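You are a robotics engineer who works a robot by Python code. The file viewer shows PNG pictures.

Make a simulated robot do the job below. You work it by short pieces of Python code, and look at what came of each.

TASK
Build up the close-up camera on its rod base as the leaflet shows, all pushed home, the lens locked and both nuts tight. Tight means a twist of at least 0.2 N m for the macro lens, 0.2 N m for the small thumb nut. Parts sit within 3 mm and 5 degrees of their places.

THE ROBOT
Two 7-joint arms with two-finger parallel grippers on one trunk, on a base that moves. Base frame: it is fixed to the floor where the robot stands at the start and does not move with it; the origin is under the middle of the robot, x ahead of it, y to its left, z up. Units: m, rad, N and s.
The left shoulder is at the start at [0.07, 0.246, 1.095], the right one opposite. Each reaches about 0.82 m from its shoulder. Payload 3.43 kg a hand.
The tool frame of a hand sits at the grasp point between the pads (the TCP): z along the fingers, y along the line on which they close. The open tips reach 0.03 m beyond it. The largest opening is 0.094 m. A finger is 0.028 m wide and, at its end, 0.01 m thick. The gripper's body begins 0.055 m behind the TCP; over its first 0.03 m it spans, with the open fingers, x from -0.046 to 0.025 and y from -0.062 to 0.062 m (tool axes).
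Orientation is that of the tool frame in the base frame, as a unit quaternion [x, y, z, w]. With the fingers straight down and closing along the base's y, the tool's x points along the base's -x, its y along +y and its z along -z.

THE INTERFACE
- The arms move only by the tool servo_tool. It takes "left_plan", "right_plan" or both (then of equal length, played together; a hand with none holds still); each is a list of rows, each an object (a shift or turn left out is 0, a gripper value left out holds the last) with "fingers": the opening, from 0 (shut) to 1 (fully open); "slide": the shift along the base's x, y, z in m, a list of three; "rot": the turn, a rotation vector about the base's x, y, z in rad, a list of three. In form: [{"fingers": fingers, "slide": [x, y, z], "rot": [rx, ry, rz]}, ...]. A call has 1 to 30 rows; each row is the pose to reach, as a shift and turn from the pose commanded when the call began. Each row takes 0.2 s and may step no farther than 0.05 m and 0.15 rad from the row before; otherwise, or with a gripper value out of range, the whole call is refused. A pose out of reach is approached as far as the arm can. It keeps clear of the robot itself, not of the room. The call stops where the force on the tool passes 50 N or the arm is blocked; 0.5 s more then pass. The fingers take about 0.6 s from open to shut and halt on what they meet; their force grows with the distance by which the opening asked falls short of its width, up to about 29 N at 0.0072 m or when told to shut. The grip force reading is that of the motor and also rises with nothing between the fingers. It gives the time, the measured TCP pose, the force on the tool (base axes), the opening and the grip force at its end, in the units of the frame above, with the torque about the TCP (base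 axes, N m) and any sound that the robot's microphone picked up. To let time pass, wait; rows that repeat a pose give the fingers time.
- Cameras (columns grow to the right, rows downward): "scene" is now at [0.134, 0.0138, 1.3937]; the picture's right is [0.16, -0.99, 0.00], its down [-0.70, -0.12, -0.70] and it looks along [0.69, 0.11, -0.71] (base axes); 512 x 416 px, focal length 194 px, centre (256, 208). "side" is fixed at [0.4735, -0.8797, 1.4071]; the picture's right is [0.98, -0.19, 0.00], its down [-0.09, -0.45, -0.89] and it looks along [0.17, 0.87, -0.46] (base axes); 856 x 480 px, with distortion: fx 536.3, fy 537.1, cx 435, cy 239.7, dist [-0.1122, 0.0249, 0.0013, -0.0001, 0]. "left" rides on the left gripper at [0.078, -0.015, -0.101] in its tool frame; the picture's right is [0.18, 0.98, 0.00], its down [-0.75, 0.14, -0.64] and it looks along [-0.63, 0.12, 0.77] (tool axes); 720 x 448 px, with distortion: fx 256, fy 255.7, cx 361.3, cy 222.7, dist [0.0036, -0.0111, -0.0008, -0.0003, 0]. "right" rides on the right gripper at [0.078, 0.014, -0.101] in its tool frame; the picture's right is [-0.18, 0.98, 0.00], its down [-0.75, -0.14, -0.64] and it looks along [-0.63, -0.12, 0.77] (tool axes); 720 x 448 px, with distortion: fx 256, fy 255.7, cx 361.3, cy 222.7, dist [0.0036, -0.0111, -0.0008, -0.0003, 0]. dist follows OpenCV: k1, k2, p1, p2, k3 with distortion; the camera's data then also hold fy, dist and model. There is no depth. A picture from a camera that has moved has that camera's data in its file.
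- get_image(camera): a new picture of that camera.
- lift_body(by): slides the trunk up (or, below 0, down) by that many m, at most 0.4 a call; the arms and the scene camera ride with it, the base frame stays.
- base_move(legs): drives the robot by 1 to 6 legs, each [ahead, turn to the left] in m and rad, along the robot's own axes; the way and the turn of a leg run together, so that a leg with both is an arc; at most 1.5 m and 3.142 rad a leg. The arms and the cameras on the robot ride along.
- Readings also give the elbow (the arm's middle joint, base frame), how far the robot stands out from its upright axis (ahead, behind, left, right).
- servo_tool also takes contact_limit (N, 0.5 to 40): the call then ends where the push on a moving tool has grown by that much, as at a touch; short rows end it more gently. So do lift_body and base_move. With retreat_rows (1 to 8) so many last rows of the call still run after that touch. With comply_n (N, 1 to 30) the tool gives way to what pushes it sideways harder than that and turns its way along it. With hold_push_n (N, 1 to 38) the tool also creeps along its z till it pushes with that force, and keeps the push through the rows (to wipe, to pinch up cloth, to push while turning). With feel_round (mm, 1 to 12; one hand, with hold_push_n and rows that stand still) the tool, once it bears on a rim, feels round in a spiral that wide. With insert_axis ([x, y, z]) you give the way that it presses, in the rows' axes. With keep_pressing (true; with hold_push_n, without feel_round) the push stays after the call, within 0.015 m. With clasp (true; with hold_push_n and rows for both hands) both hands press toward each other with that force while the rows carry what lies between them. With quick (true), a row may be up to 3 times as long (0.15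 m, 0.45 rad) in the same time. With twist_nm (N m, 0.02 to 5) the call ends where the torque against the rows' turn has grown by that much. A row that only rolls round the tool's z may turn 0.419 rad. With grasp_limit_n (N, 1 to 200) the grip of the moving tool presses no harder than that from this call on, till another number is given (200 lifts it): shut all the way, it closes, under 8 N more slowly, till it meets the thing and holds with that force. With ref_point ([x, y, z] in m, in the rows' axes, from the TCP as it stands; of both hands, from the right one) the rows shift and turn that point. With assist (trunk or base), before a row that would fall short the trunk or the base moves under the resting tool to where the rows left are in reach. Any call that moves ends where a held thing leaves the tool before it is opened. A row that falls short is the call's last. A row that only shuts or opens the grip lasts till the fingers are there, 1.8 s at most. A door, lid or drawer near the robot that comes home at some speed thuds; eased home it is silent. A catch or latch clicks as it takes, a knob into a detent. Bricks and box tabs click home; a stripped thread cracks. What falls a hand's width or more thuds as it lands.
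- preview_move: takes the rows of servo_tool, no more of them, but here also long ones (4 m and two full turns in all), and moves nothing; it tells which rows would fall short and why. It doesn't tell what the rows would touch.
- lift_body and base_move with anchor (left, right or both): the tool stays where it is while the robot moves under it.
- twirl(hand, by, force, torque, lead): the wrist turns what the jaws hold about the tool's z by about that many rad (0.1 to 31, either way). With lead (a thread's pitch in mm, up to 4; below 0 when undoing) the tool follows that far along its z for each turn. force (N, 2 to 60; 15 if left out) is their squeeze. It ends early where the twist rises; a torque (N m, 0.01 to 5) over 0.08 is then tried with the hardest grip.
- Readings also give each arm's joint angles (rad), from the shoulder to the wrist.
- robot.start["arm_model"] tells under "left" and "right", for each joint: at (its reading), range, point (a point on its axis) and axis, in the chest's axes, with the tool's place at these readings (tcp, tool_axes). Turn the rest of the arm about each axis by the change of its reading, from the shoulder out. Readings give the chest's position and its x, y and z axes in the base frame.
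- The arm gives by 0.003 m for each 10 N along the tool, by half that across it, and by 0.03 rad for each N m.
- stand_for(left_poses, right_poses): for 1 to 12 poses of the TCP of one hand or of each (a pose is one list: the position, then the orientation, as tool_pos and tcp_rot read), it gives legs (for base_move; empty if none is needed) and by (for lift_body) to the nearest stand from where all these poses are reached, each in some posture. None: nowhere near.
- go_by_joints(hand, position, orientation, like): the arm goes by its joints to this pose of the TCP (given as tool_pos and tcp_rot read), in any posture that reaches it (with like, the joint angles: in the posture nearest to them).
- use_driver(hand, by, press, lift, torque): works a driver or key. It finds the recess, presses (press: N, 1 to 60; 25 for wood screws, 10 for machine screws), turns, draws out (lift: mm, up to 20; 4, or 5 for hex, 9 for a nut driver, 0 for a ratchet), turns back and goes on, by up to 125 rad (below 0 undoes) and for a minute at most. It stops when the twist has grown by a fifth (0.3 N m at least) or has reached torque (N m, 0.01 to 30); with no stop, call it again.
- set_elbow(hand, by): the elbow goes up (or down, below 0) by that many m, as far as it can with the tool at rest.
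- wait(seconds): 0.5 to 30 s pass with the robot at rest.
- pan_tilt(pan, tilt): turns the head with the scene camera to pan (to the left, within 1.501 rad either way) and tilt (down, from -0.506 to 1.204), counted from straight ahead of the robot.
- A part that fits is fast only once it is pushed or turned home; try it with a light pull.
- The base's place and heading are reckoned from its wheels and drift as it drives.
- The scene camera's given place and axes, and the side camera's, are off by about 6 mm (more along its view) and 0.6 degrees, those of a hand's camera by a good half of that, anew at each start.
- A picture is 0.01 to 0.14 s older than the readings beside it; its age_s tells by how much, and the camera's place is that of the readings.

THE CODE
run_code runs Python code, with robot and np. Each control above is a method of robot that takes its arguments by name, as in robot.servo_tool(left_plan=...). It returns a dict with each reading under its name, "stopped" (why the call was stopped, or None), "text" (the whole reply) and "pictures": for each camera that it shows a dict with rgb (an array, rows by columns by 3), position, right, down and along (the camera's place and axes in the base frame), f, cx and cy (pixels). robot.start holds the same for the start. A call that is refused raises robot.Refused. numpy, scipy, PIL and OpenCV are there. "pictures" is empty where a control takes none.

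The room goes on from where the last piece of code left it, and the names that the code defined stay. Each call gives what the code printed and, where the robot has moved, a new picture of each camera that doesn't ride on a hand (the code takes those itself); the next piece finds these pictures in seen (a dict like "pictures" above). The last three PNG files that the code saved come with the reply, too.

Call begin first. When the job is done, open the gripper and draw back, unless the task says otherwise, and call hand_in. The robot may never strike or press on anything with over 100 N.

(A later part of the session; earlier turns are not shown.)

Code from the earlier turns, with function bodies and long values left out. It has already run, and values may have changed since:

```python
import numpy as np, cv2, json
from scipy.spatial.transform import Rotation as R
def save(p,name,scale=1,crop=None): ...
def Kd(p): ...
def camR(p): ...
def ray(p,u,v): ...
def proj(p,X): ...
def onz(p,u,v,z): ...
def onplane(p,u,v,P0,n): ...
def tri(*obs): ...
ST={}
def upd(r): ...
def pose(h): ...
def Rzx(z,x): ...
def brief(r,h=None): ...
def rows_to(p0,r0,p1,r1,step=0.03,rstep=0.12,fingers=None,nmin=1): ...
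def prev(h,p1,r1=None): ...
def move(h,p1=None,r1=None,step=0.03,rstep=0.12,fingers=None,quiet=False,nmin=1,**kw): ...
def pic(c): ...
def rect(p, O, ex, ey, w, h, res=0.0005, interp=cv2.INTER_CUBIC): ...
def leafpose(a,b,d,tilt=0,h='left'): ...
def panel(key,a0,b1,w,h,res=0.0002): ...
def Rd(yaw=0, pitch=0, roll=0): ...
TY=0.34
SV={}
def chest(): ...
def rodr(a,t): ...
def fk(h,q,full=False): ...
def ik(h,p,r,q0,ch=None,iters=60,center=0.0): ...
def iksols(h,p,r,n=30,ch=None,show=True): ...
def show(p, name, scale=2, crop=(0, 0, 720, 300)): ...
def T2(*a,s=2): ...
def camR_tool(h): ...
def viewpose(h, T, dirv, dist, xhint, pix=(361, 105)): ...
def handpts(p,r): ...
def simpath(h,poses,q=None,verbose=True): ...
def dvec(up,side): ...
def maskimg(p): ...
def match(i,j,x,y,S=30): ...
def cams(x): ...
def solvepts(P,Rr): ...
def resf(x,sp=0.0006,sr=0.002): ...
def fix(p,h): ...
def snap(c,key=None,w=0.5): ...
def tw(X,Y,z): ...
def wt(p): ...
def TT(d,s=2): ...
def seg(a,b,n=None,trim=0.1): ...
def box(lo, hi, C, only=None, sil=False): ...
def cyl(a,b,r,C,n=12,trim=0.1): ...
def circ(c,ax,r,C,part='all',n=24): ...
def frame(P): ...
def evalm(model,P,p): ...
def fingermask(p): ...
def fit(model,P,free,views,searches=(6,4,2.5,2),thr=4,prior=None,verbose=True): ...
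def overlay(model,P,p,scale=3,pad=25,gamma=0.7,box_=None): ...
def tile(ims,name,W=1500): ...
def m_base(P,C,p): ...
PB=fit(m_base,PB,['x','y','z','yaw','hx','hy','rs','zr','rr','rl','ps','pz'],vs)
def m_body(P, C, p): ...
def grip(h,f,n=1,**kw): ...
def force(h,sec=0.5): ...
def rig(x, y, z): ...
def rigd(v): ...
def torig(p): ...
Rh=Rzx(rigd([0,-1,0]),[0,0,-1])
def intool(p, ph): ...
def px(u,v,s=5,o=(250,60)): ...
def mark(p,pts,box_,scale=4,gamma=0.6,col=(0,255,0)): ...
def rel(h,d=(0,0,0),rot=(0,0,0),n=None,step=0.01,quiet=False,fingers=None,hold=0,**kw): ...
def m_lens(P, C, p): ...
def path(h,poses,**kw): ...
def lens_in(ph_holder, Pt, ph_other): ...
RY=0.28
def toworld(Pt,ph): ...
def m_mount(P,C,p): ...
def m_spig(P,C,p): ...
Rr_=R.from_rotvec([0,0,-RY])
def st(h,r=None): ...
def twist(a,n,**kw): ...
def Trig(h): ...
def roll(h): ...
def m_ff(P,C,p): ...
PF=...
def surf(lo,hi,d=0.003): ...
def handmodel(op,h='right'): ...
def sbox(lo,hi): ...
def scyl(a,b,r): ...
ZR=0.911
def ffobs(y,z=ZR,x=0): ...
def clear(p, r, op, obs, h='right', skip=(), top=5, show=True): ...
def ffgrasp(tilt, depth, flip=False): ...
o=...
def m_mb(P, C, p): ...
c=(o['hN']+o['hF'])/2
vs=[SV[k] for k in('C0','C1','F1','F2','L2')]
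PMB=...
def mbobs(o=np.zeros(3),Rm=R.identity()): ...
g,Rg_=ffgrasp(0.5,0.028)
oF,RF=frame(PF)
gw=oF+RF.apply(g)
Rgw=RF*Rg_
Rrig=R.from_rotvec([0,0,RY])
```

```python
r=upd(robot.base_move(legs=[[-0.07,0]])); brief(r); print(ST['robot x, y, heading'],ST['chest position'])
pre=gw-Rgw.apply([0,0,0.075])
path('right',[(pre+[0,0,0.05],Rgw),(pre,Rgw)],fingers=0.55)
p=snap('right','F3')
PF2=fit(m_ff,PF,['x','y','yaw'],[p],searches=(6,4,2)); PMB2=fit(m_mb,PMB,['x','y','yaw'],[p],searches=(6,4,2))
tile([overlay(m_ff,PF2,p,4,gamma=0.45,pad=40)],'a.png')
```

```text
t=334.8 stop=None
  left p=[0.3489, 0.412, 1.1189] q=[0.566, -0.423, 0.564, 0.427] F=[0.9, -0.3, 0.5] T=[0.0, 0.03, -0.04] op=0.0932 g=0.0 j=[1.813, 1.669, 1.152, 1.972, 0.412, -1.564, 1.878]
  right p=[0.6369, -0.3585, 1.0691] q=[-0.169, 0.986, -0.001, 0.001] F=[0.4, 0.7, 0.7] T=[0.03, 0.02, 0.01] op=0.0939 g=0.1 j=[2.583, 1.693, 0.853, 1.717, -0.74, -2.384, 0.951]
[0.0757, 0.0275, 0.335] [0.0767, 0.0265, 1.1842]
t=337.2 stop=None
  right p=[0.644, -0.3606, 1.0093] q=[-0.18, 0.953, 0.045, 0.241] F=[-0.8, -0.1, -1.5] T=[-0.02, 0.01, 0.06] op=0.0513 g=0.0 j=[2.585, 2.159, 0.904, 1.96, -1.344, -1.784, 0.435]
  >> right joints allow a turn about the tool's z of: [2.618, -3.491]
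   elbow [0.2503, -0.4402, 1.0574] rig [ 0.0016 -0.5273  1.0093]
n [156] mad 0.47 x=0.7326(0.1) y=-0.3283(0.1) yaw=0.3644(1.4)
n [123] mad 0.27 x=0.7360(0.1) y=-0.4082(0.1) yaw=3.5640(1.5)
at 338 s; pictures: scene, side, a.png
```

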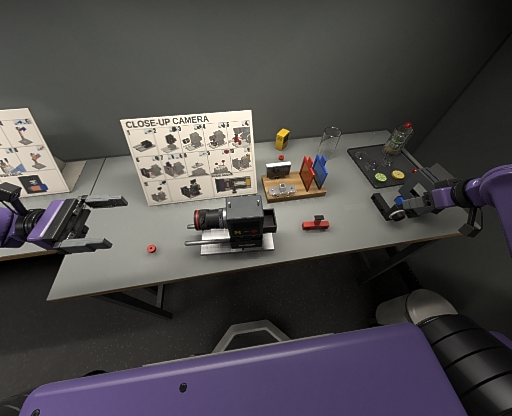

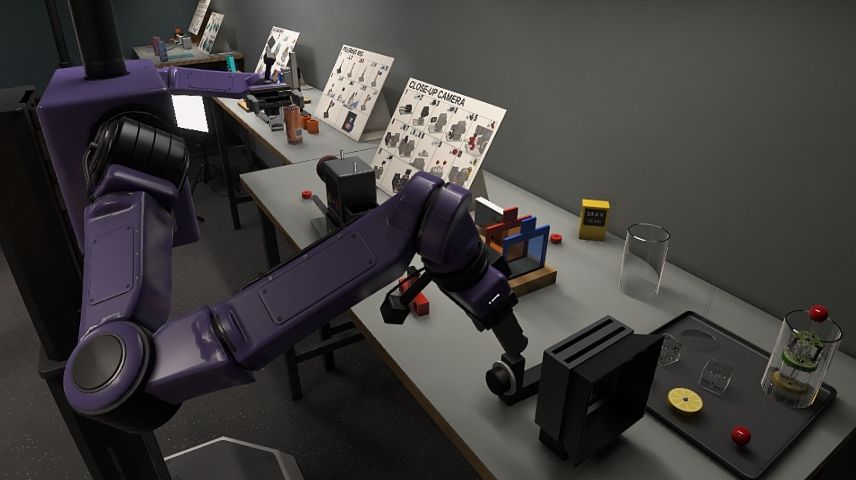

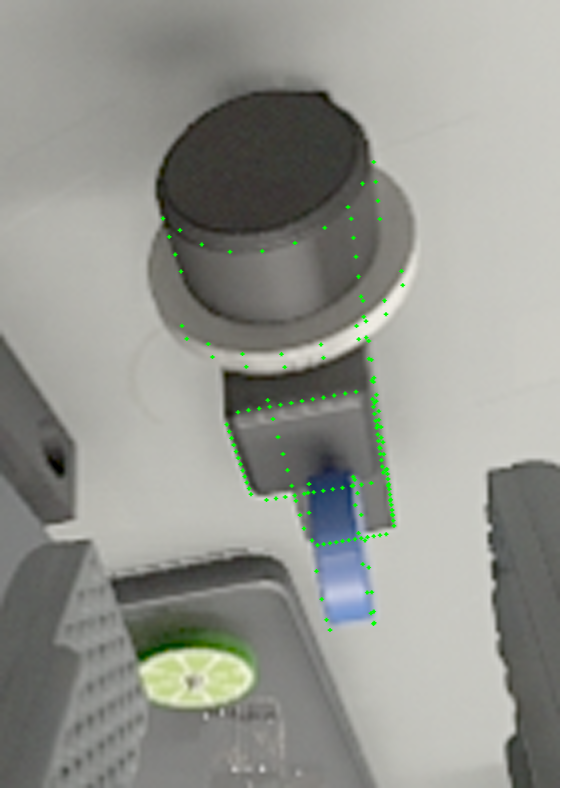

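```python
PF=dict(PF2); PF['yaw']=0.368; PMB=dict(PMB2); PB.update(x=PB['x']+0.0018,y=PB['y']+0.0003)
oF,RF=frame(PF); gw=oF+RF.apply(g); Rgw=RF*Rg_
move('right',gw-Rgw.apply([0,0,0.05]),Rgw,quiet=True)
r=move('right',gw,Rgw,contact_limit=4)
assert not r['stopped']
p0=snap('right','F4')
r=grip('right',0.0); brief(r,'right')
pg=snap('right','F5')
r=rel('right',[0,0,0.03],step=0.01); print(force('right',1))
p=snap('right','F6')
tile([overlay(m_ff,PF,p0,3,box_=(250,20,470,290),gamma=0.5),overlay(m_ff,PF,pg,3,box_=(250,20,470,290),gamma=0.5),mark(p,[],(250,20,470,290),3,0.5)],'a.png',2100)
```

```text
t=340.9 stop=None
  right p=[0.6808, -0.3513, 0.9416] q=[-0.179, 0.952, 0.049, 0.245] F=[-0.7, -0.5, 0.2] T=[-0.01, -0.05, 0.01] op=0.0513 g=0.1 j=[2.63, 2.098, 0.654, 1.824, -1.503, -1.484, 0.309]
  >> right joints allow a turn about the tool's z of: [2.618, -3.316]
t=342.8 stop=None
  right p=[0.6809, -0.3509, 0.9415] q=[-0.174, 0.952, 0.047, 0.245] F=[-0.7, -0.2, 0.2] T=[-0.11, -0.05, -0.03] op=0.03 g=28.8 j=[2.628, 2.098, 0.654, 1.827, -1.511, -1.482, 0.321]
  >> right joints allow a turn about the tool's z of: [2.618, -3.316]
t=344.7 stop=None
  right p=[0.6805, -0.3492, 0.9709] q=[-0.174, 0.952, 0.047, 0.246] F=[-0.6, 0.7, -2.5] T=[-0.06, 0.01, 0.03] op=0.03 g=28.6 j=[2.606, 2.059, 0.724, 1.848, -1.447, -1.539, 0.365]
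  >> right joints allow a turn about the tool's z of: [2.618, -3.316]
   rig [ 0.0381 -0.5262  0.9709] Frig [-0.4  0.8 -2.5]
(array([-0.1,  0.2, -2.4]), array([-0.04,  0.01,  0.  ]))
at 346 s; pictures: scene, side, a.png
```

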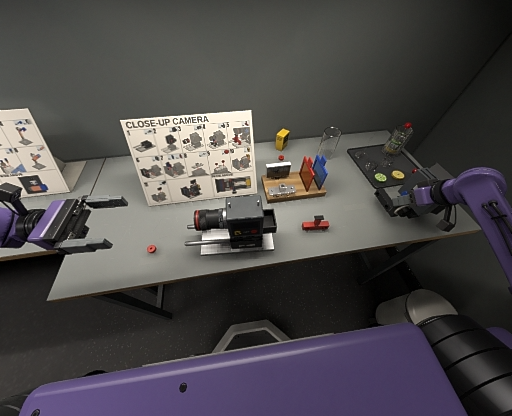

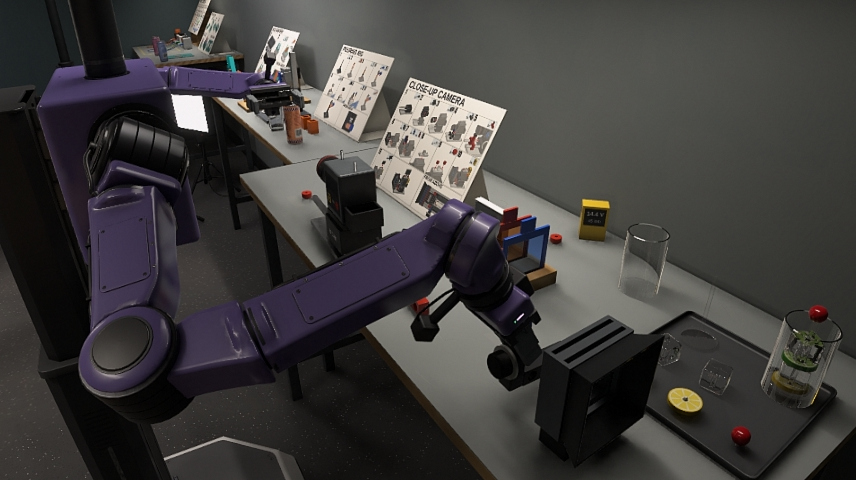

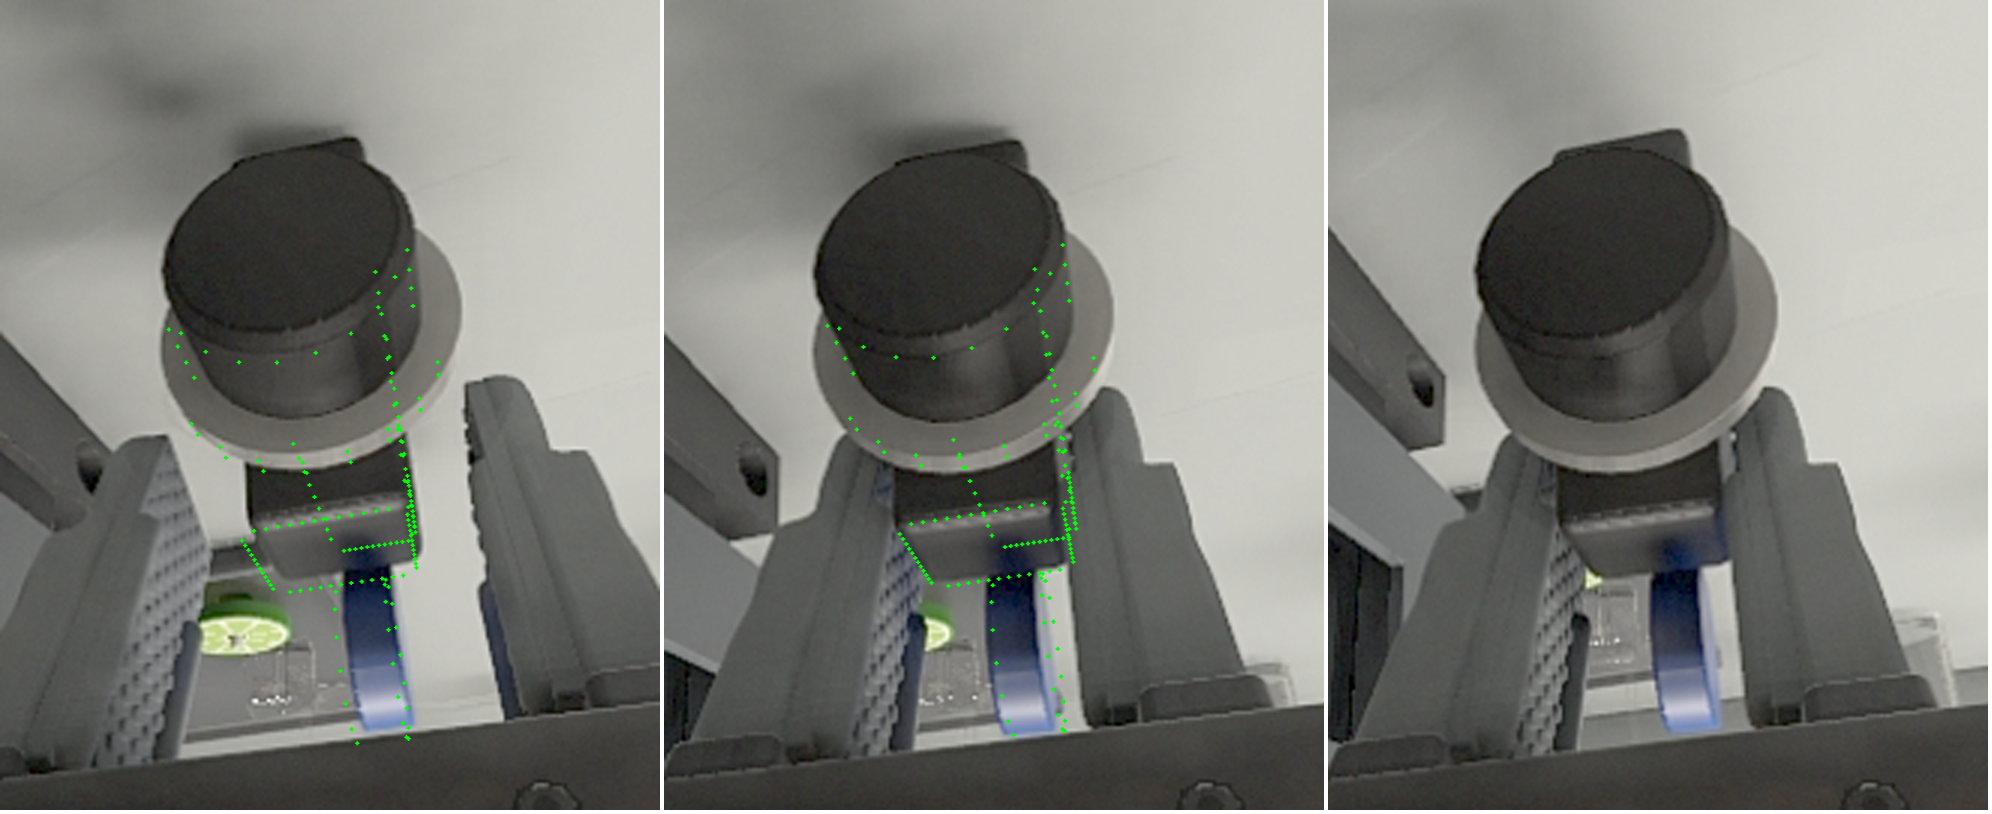

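```python
def fingerpts(p):
    a=p['op']/2; return p['tp']+p['tq'].apply(np.array([[x,s*a,z] for s in(-1,1) for x in(-.014,.014) for z in(0.03,0.02,0.01,0,-0.01,-0.02,-0.03)]))
tile([mark(p,fingerpts(p),(280,100,440,280),5,0.45),mark(p0,fingerpts(p0),(280,100,440,280),5,0.45)],'a.png',1700)
```

```text
at 346 s; pictures: a.png
```

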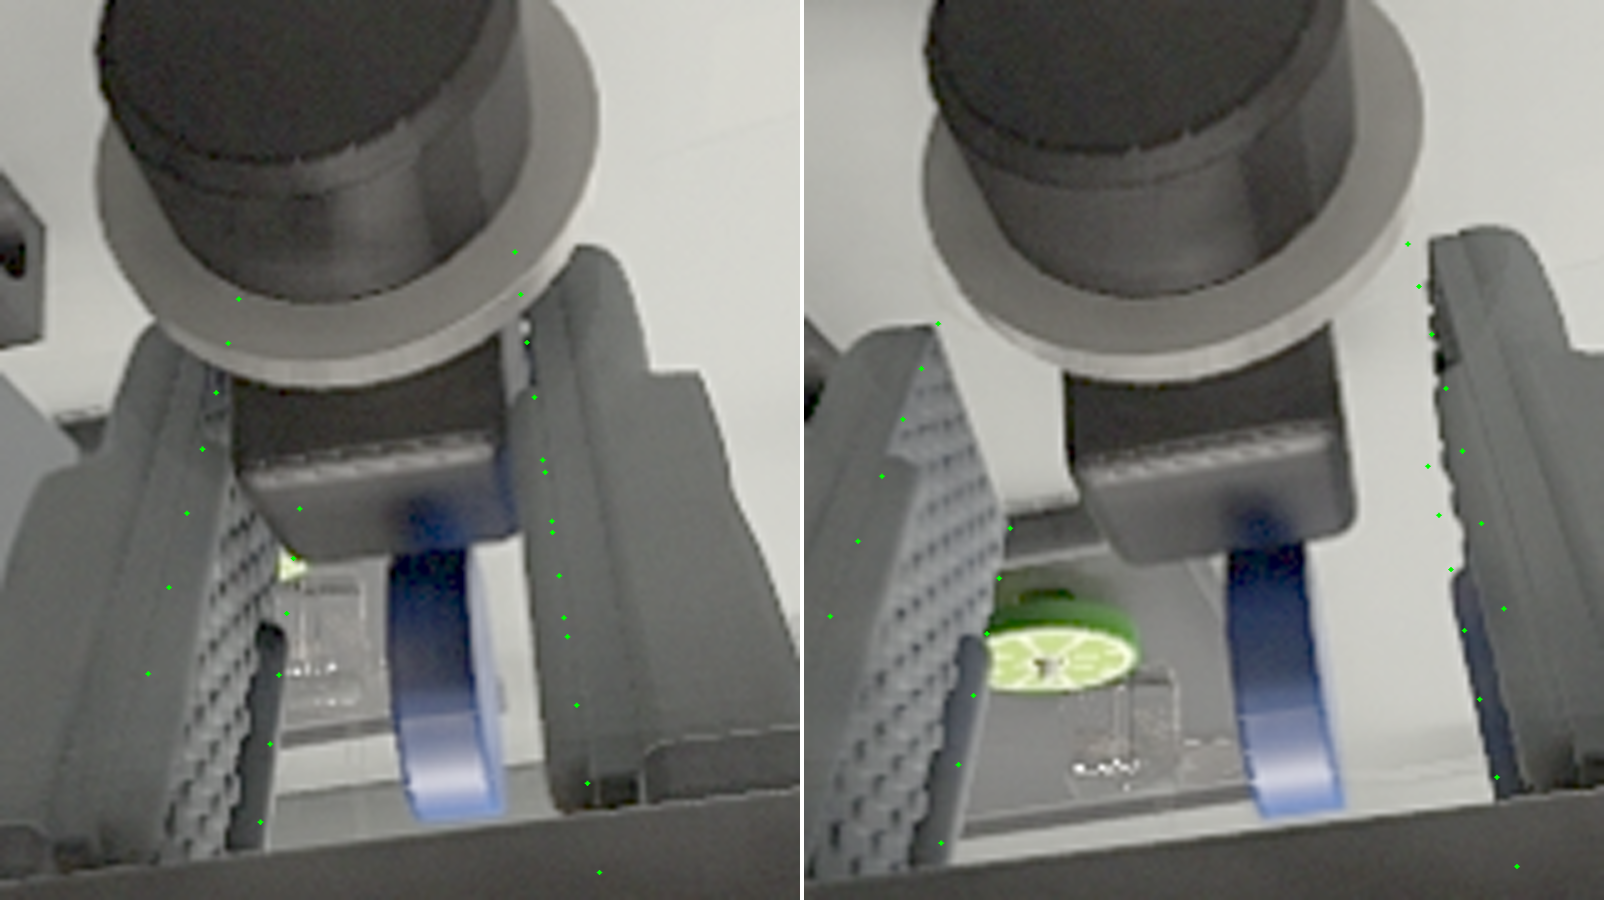

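```python
r=rel('right',[0,0,-0.024],step=0.01,quiet=True)
r=rel('right',[0,0,-0.008],step=0.002,contact_limit=4)
r=grip('right',0.5)
rel('right',-Rgw.apply([0,0,0.011]),n=2,quiet=True)
move('right',gw-Rgw.apply([0,0,0.011]),Rgw)
p0=snap('right','F7')
r=grip('right',0.0); brief(r,'right')
pg=snap('right','F8')
r=rel('right',[0,0,0.03],step=0.01); print(force('right',1))
p=snap('right','F9')
tile([overlay(m_ff,PF,p0,3,box_=(250,0,470,270),gamma=0.5),overlay(m_ff,PF,pg,3,box_=(250,0,470,270),gamma=0.5),mark(p,[],(250,0,470,270),3,0.5)],'a.png',2100)
```

```text
t=348.9 stop=stopped in row 4 (right hand): the force on the tool changed by as much as was asked; the commanded pose now lies on the row's line, as far along as the tool got
  right p=[0.6805, -0.3504, 0.9419] q=[-0.176, 0.952, 0.048, 0.248] F=[-0.7, -1.5, -1.4] T=[0.0, -0.01, 0.0] op=0.03 g=28.5 j=[2.594, 2.079, 0.667, 1.831, -1.506, -1.447, 0.316]
  >> right joints allow a turn about the tool's z of: [2.618, -3.316] | stopped in row 4 (right hand): the force on the tool changed by as much as was asked; the commanded pose now lies on the row's line, as far along as the tool got
   rig [ 0.0377 -0.5274  0.9419] Frig [-1.1 -1.2 -1.4]
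t=351.0 stop=None
  right p=[0.6754, -0.3498, 0.9522] q=[-0.179, 0.952, 0.044, 0.243] F=[0.5, -1.1, -0.6] T=[-0.03, 0.02, -0.01] op=0.0469 g=0.1 j=[2.569, 2.073, 0.709, 1.85, -1.482, -1.485, 0.332]
  >> right joints allow a turn about the tool's z of: [2.618, -3.316]
t=352.1 stop=None
  right p=[0.6754, -0.3497, 0.952] q=[-0.178, 0.953, 0.044, 0.243] F=[0.2, -0.4, -0.2] T=[0.06, 0.01, -0.01] op=0.0259 g=29.4 j=[2.569, 2.073, 0.707, 1.85, -1.482, -1.484, 0.333]
  >> right joints allow a turn about the tool's z of: [2.618, -3.316]
t=353.7 stop=None
  right p=[0.6749, -0.3516, 0.9812] q=[-0.178, 0.953, 0.044, 0.242] F=[0.4, 0.7, -2.6] T=[-0.02, 0.05, -0.01] op=0.0255 g=28.3 j=[2.548, 2.037, 0.784, 1.866, -1.412, -1.553, 0.379]
  >> right joints allow a turn about the tool's z of: [2.618, -3.316]
   rig [ 0.032  -0.527   0.9812] Frig [ 0.6  0.6 -2.6]
(array([-0.1, -0.6, -2.9]), array([0.02, 0.06, 0.02]))
at 355 s; pictures: scene, side, a.png
```

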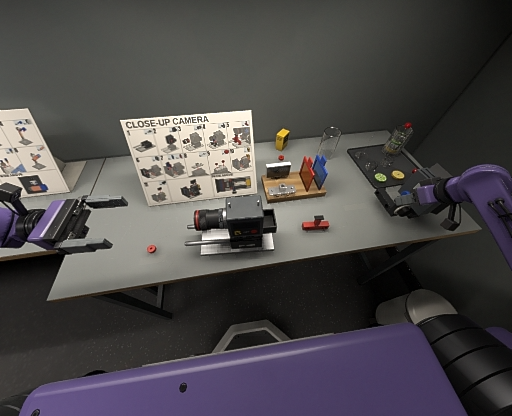

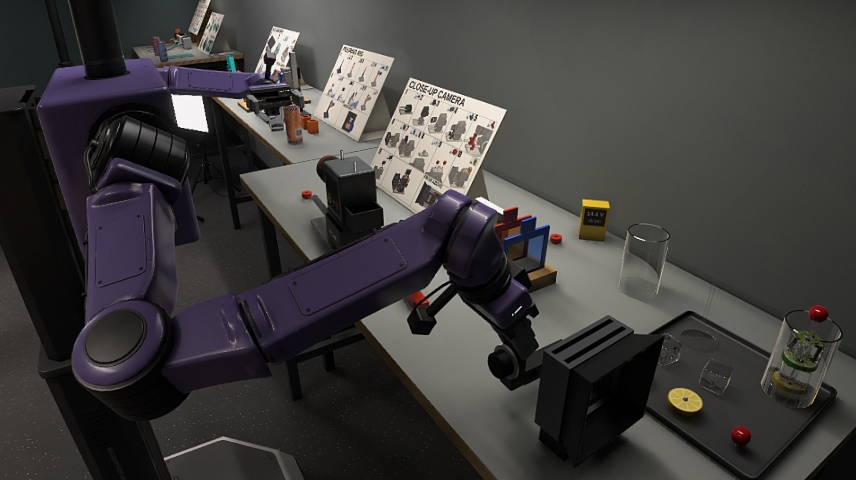

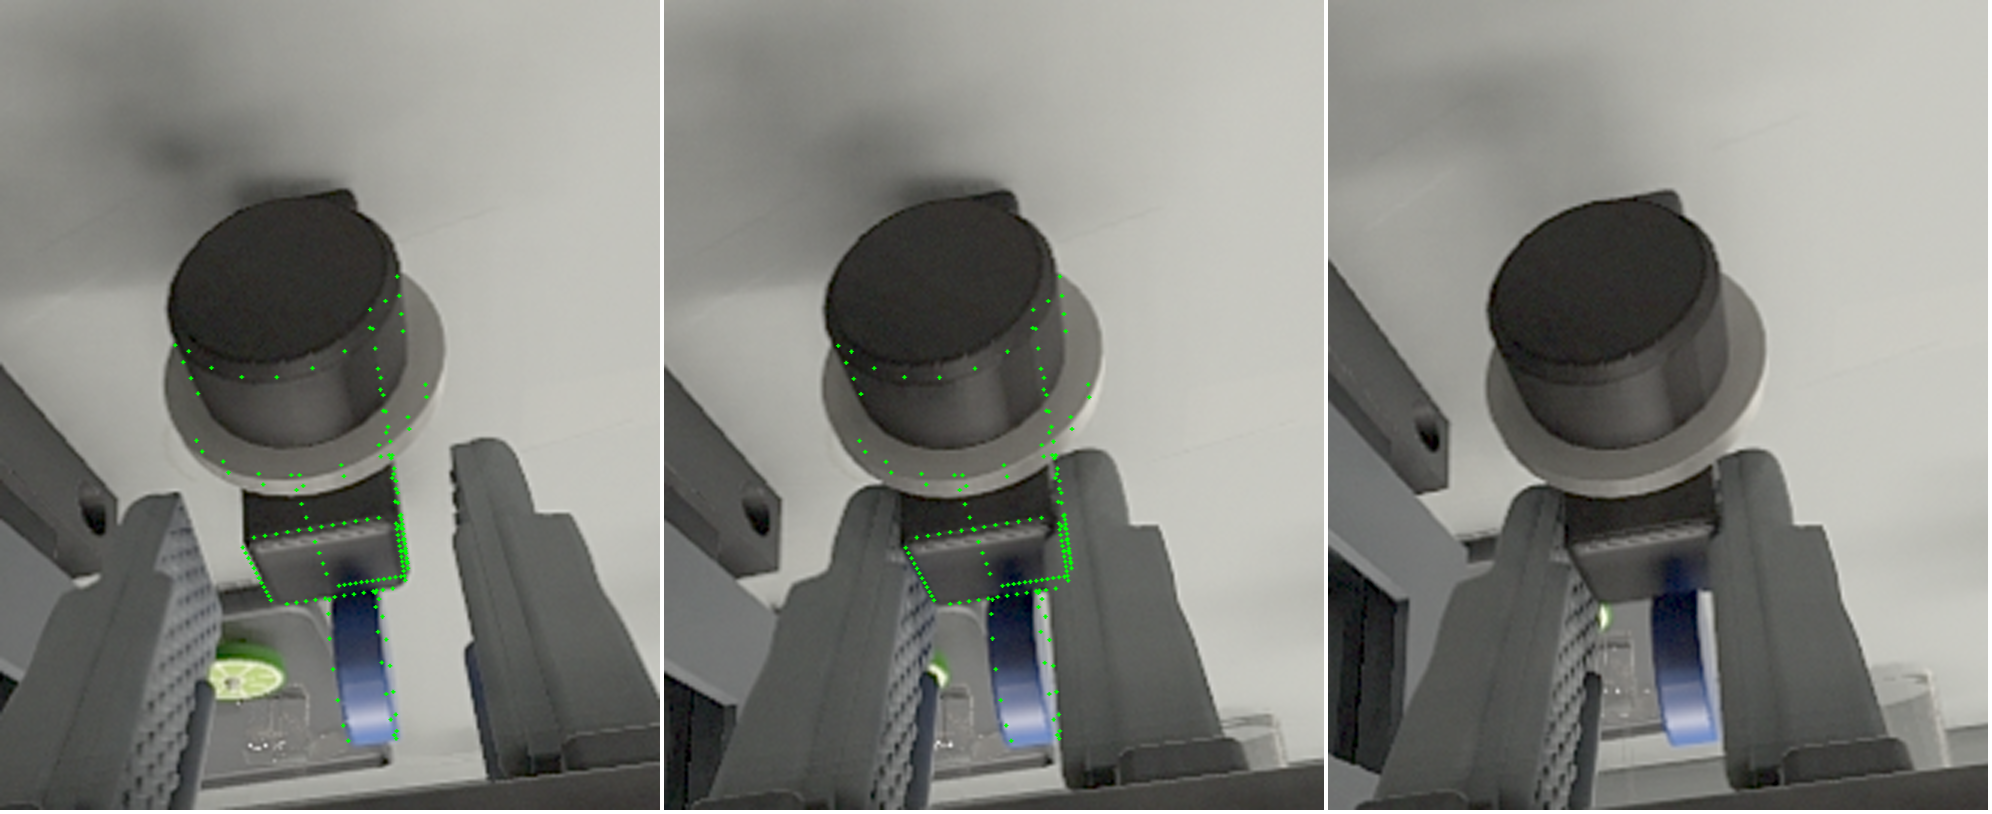

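```python
def totool(Pw,ph):
    o,Rr=frame(Pw); o2=ph['tq'].inv().apply(o-ph['tp']); Q=dict(Pw); Q.update(x=o2[0],y=o2[1],z=o2[2],yaw=0,rx=0,ry=0,R0=ph['tq'].inv()*Rr); return Q
PFt=totool(PF,pg); print(frame(PFt)[0],frame(PFt)[1].as_matrix())
Rw=Rd(RY-np.pi/2,1.15)
path('left',[(rig(-0.02,0.36,1.13),Rzx(rigd([0,-1,0]),rigd([-1,0,0]))),(rig(0.0,0.36,1.13),Rh),(rig(0.015,0.33,1.05),Rw),(rig(0.015,0.27,0.99),Rw)])
p=snap('left','G1')
def m_rods(P,C,p):
    L=[]
    for s in(-1,1):
        L+=cyl([s*0.03,P.get('y0',0.06),0],[s*0.03,P['rl']-0.003,0],P['rr'],C,n=16,trim=0.03)
        if C[1]>P['rl'] and P.get('ends',1): L+=circ([s*0.03,P['rl'],0],[0,1,0],P['re'],C,n=16)
    return L
PR=dict(x=PB['x'],y=PB['y'],z=0.911,yaw=RY,rr=0.0075,rl=0.195,re=0.0058)
tile([overlay(m_rods,PR,p,4,box_=(200,0,520,260))],'a.png')
```

```text
[-0.016  -0.0007  0.0982] [[-0.8776 -0.0025 -0.4794]
 [-0.003   1.      0.0003]
 [ 0.4794  0.0017 -0.8776]]
t=365.3 stop=None
  left p=[0.4382, 0.4102, 0.9898] q=[0.503, 0.67, -0.326, 0.437] F=[0.3, 0.0, 0.2] T=[0.0, 0.02, 0.02] op=0.0932 g=0.0 j=[1.756, 1.267, 1.031, 1.702, 0.075, -1.302, -1.428]
  >> left joints allow a turn about the tool's z of: [1.745, -5.061]
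   elbow [0.0753, 0.5743, 1.1847] rig [0.0151 0.2706 0.9898]
at 366 s; pictures: scene, side, a.png
```

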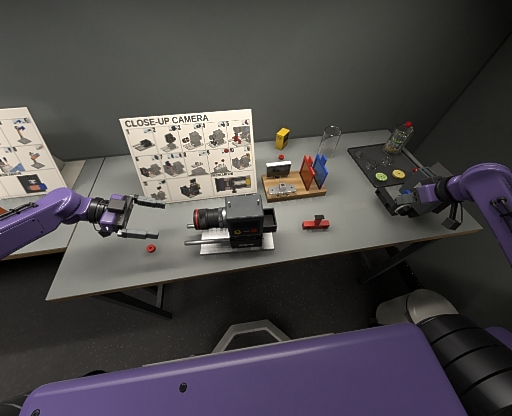

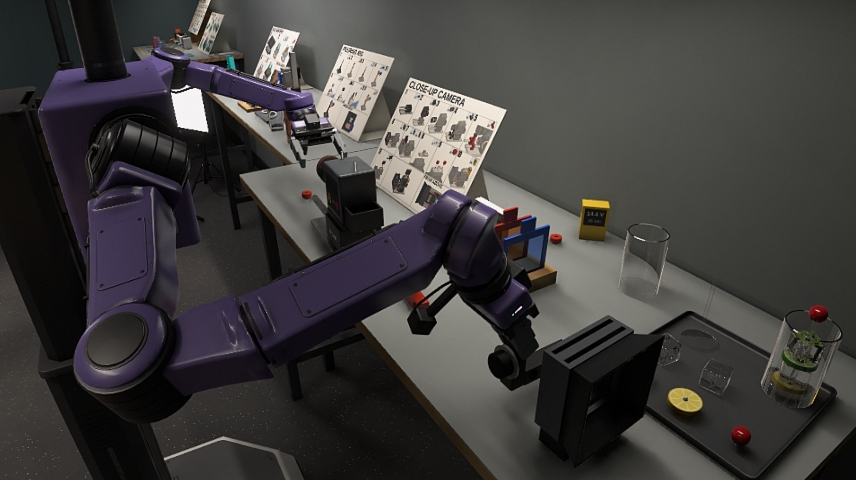

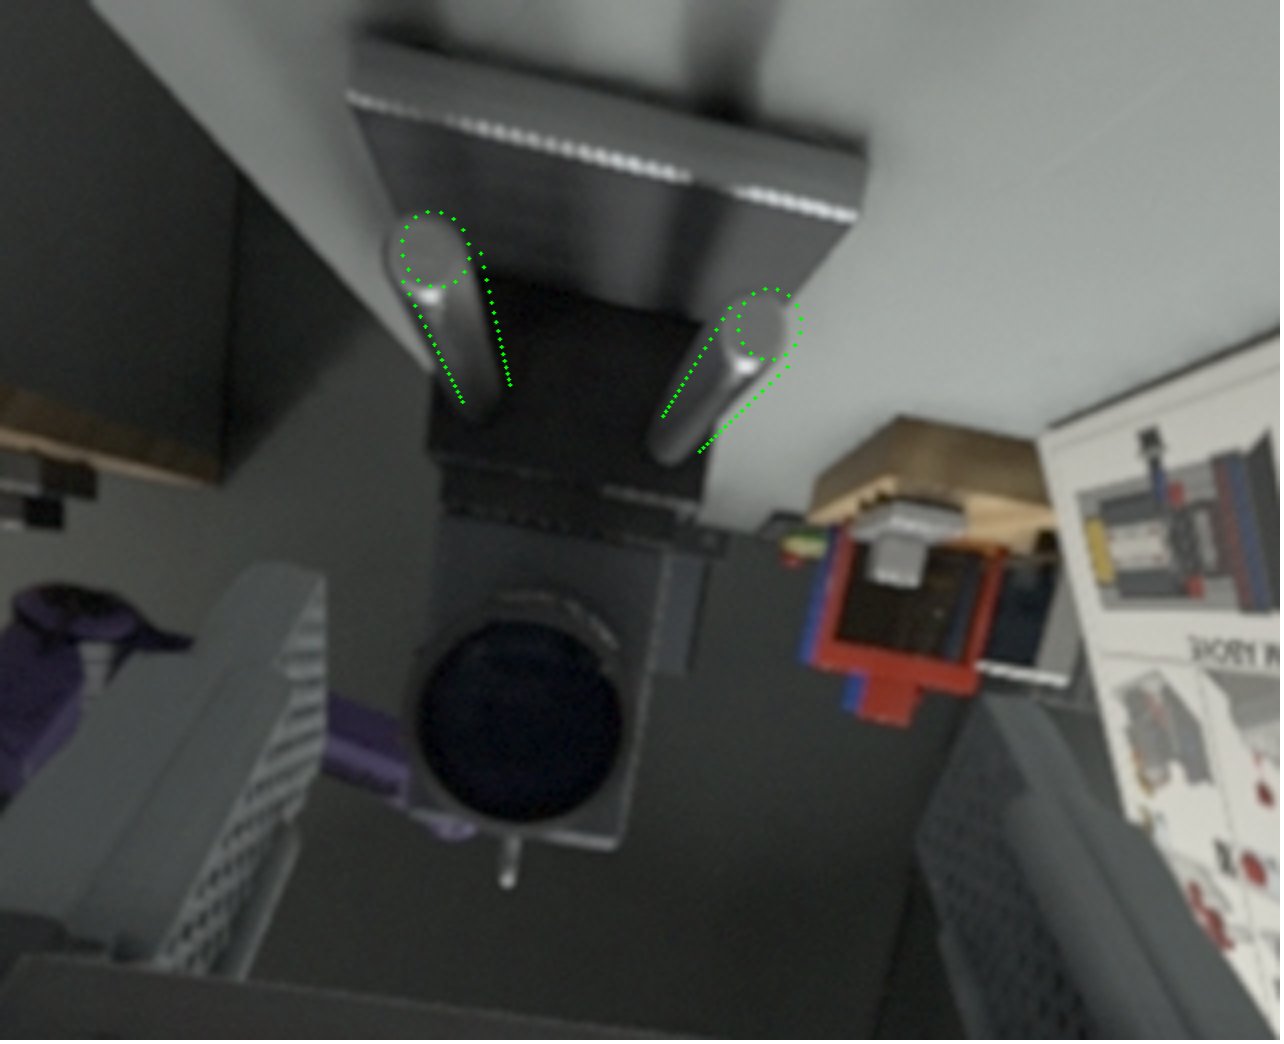

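```python
path('left',[(rig(0.0,0.24,1.02),Rd(RY-np.pi/2,0.6)),(rig(0.0,0.205,1.0),Rd(RY-np.pi/2,0.25))]); snap('left','G2')
path('left',[(rig(0.0,0.22,1.03),Rd(RY-np.pi/2+0.8,0.25)),(rig(-0.02,0.22,0.98),Rd(RY-0.3,0.35))]); snap('left','G3')
path('left',[(rig(0.0,0.30,1.03),Rd(RY-np.pi/2+0.3,0.6)),(rig(0.02,0.335,0.99),Rw)]); snap('left','G4')
vs=[SV['G%d'%i] for i in(1,2,3,4)]
PR=fit(m_rods,PR,['x','y','z','yaw','rr'],vs,searches=(5,3,2),thr=3)
print(torig(frame(PR)[0]))
tile([overlay(m_rods,PR,p,4,pad=15) for p in vs],'a.png',1700)
```

```text
t=369.5 stop=None
  left p=[0.4417, 0.342, 1.0011] q=[0.597, 0.793, -0.075, 0.097] F=[0.3, -0.2, 0.5] T=[-0.04, -0.01, -0.01] op=0.0932 g=0.1 j=[2.183, 0.925, 0.885, 2.019, -0.778, -1.283, -0.407]
  >> left joints allow a turn about the tool's z of: [2.793, -4.887]
   elbow [0.1458, 0.543, 1.2754] rig [-0.0004  0.2041  1.0011]
t=374.3 stop=None
  left p=[0.4198, 0.3515, 0.9813] q=[0.008, 0.984, -0.005, 0.176] F=[-0.3, 0.0, -0.2] T=[0.03, -0.01, 0.0] op=0.0932 g=0.0 j=[2.491, 0.894, 0.529, 2.33, -1.386, -0.939, 1.166]
  >> left joints allow a turn about the tool's z of: [4.189, -4.189]
   elbow [0.118, 0.5294, 1.3202] rig [-0.0188  0.2192  0.9813]
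t=378.9 stop=None
  left p=[0.425, 0.4749, 0.9888] q=[0.507, 0.67, -0.327, 0.433] F=[0.5, 0.2, 0.2] T=[-0.05, 0.0, 0.03] op=0.0932 g=0.0 j=[1.988, 1.227, 0.717, 1.525, 0.279, -1.515, -1.496]
  >> left joints allow a turn about the tool's z of: [1.571, -4.887]
   elbow [0.0793, 0.5711, 1.2099] rig [0.0203 0.3364 0.9888]
n [91, 87, 71, 89] mad 0.30 x=0.4963(0.2) y=0.1424(0.1) z=0.9111(0.1) yaw=0.2780(1.1) rr=0.0076(0.0)
[-0.0031 -0.0029  0.9111]
at 379 s; pictures: scene, side, a.png
```

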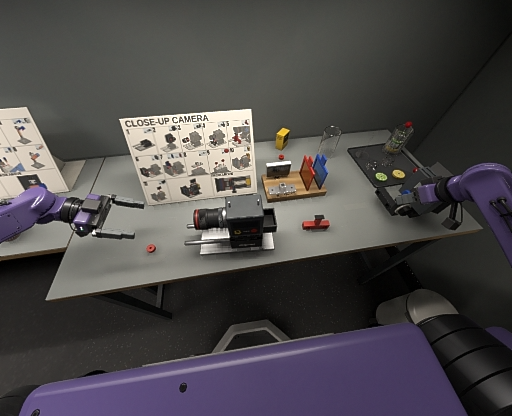

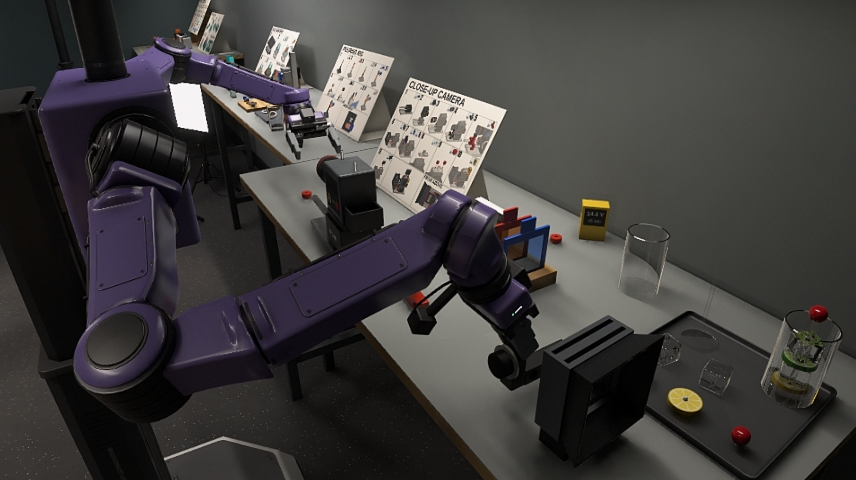

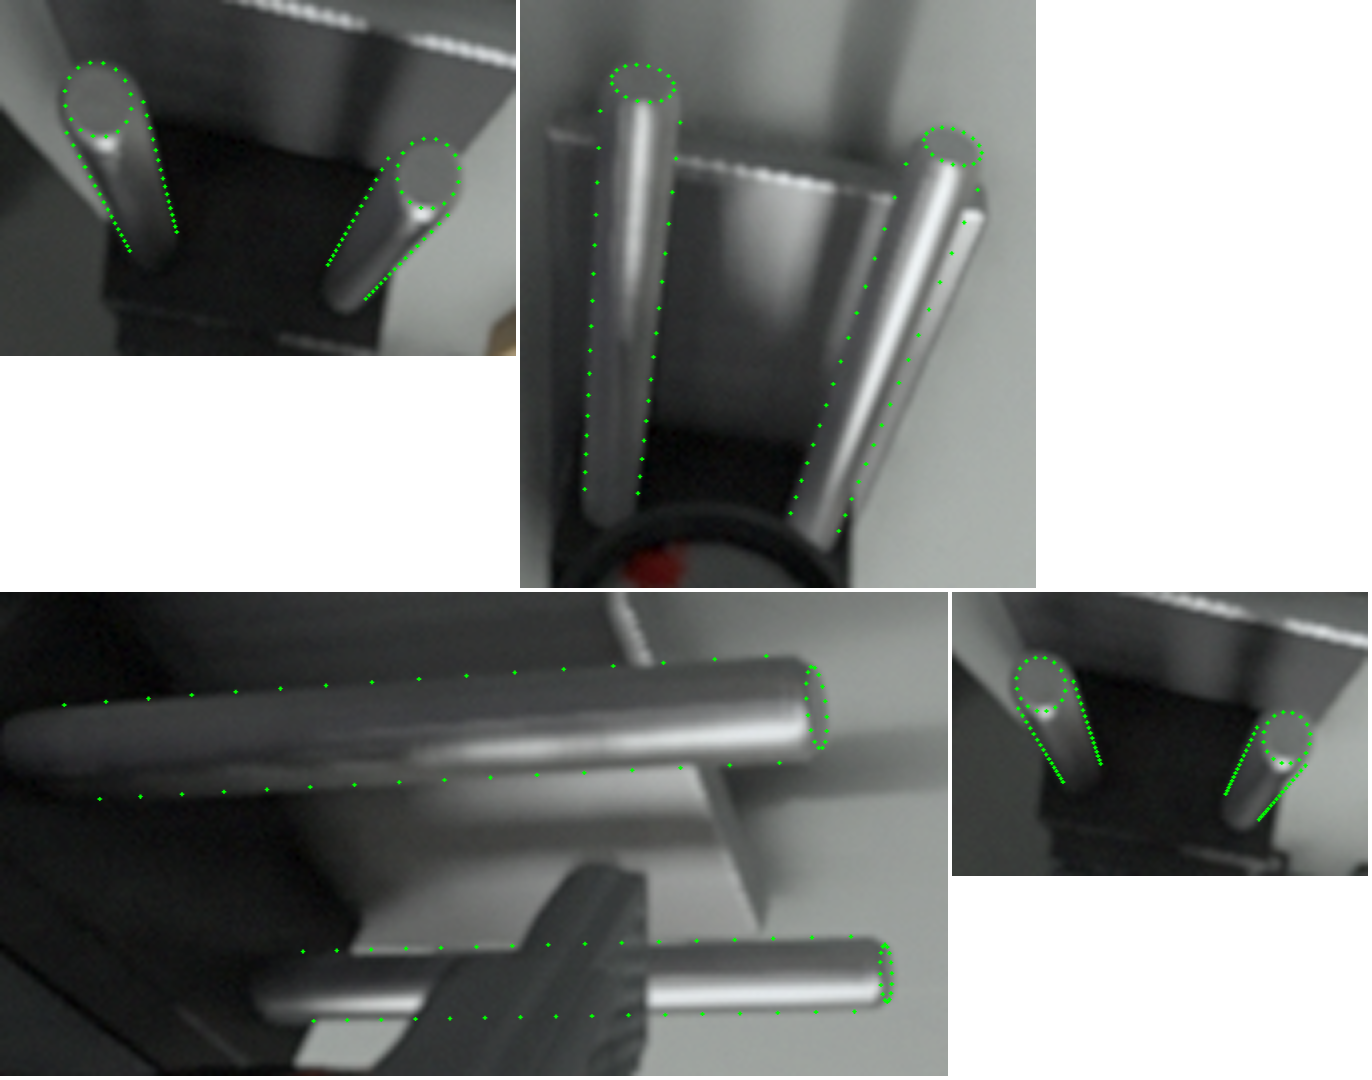

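```python
def setrig(x,y,yaw):
    global RY,Rr_,Rrig
    PB.update(x=x,y=y); RY=yaw; Rr_=R.from_rotvec([0,0,-RY]); Rrig=Rr_.inv()
setrig(PR['x'],PR['y'],PR['yaw'])
def tcp_for(Pt,o,Rm):
    ot,Rt=frame(Pt); Rh_=Rm*Rt.inv(); return np.array(o)-Rh_.apply(ot),Rh_
PFt['y']=0.0
pA,rA=tcp_for(PFt,rig(0,0.224,ZR),Rrig); print(torig(pA))
p_,r_=pose('right')
PS=[(p_+[0,0,0.13],r_),(tw(0.58,-0.3,1.2),rA),(rig(0.0,0.0,1.21),rA),(rig(-0.05,0.224,1.2),rA),(pA+[0,0,0.06],rA)]
simpath('right',PS)
path('right',PS[:3])
```

```text
[-0.0611  0.2238  0.9895]
[ 0.675 -0.351  1.111] q [ 2.12  1.81  1.39  1.82 -1.06 -1.74  0.52] m 0.60 e 0.000 leaf 0.257 zmin 1.078 elb [ 0.29 -0.46  1.16]
[ 0.647 -0.089  1.2  ] q [ 2.11  1.21  1.52  1.99 -0.96 -1.92  1.45] m 0.49 e 0.000 leaf 0.241 zmin 1.167 elb [ 0.41 -0.39  1.25]
[0.496 0.142 1.21 ] q [ 2.3   0.48  1.47  1.94 -0.8  -1.85  2.08] m 0.45 e 0.000 leaf 0.298 zmin 1.177 elb [ 0.45 -0.22  1.36]
[0.387 0.344 1.2  ] q [ 2.29 -0.3   1.52  1.26 -0.73 -1.88  2.2 ] m 0.10 e 0.000 leaf 0.322 zmin 1.167 elb [ 0.38 -0.01  1.36]
[0.376 0.341 1.05 ] q [ 1.85 -0.31  1.49  1.47 -1.16 -1.9   2.45] m 0.09 e 0.000 leaf 0.258 zmin 1.016 elb [0.43 0.01 1.25]
t=386.1 stop=None
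  right p=[0.4955, 0.1426, 1.2102] q=[-0.134, 0.959, 0.033, 0.247] F=[0.0, -0.8, -2.3] T=[-0.02, 0.06, 0.0] op=0.0255 g=29.1 j=[2.583, 0.412, 1.197, 1.944, -0.728, -1.553, 1.892]
  >> right joints allow a turn about the tool's z of: [1.396, -5.76]
   elbow [0.3972, -0.2173, 1.4099] rig [-0.0007  0.0005  1.2102]
at 386 s; pictures: scene, side
```

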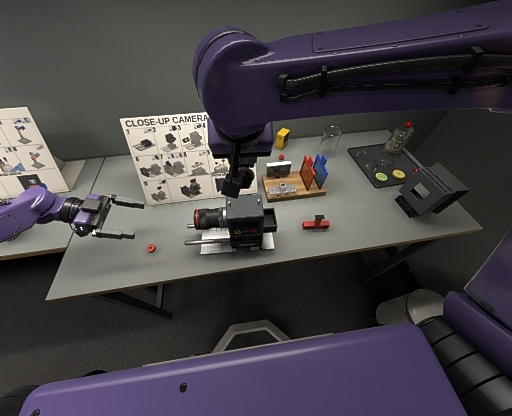

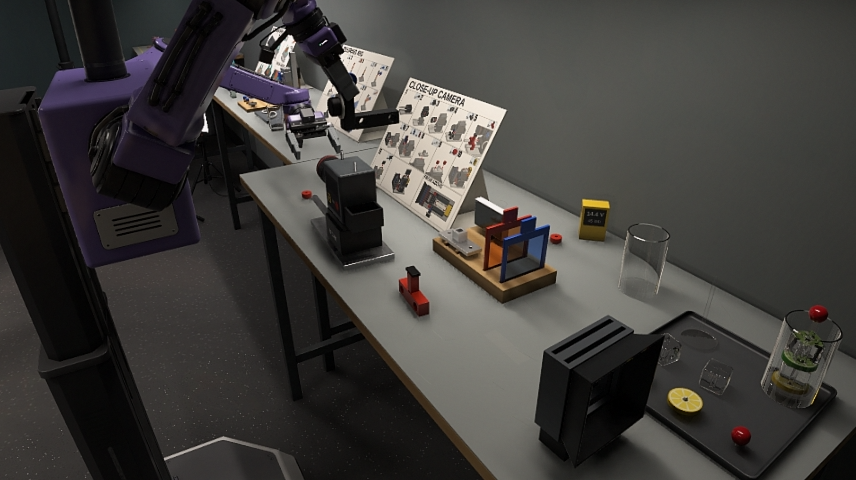

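```python
def prevpath(h,poses):
    p0,r0=pose(h); rows=[{'slide':(np.array(p)-p0).tolist(),'rot':(r*r0.inv()).as_rotvec().tolist()} for p,r in poses]
    t=robot.preview_move(**{h+'_plan':rows})['text']; print(t); return t
PS=[(rig(-0.05,0.15,1.2),rA),(rig(-0.06,0.224,1.14),rA),(pA+[0,0,0.04],rA),(pA,rA)]
t=prevpath('right',PS)
if 'every row' in t:
    path('right',PS,step=0.02)
    p=snap('left','G5'); pr_=snap('right','G5r',w=0)
    Q=toworld(PFt,pr_); print(torig(frame(Q)[0]))
    tile([overlay(m_ff,Q,p,4,gamma=0.45,box_=(220,0,500,240)),overlay(m_rods,PR,pr_,2,gamma=0.6,box_=(100,0,520,290))],'a.png',2000)
```

```text
every row is in reach
t=394.3 stop=None
  right p=[0.3765, 0.3403, 0.9882] q=[-0.137, 0.959, 0.034, 0.245] F=[0.3, -0.8, -2.7] T=[-0.02, 0.05, -0.02] op=0.0257 g=28.6 j=[1.95, -0.37, 1.272, 1.478, -1.183, -1.592, 2.393]
  >> right joints allow a turn about the tool's z of: [0.175, -5.411]
   elbow [0.4075, 0.0217, 1.266] rig [-0.0609  0.2232  0.9882]
[0.0002 0.2234 0.9099]
at 395 s; pictures: scene, side, a.png
```

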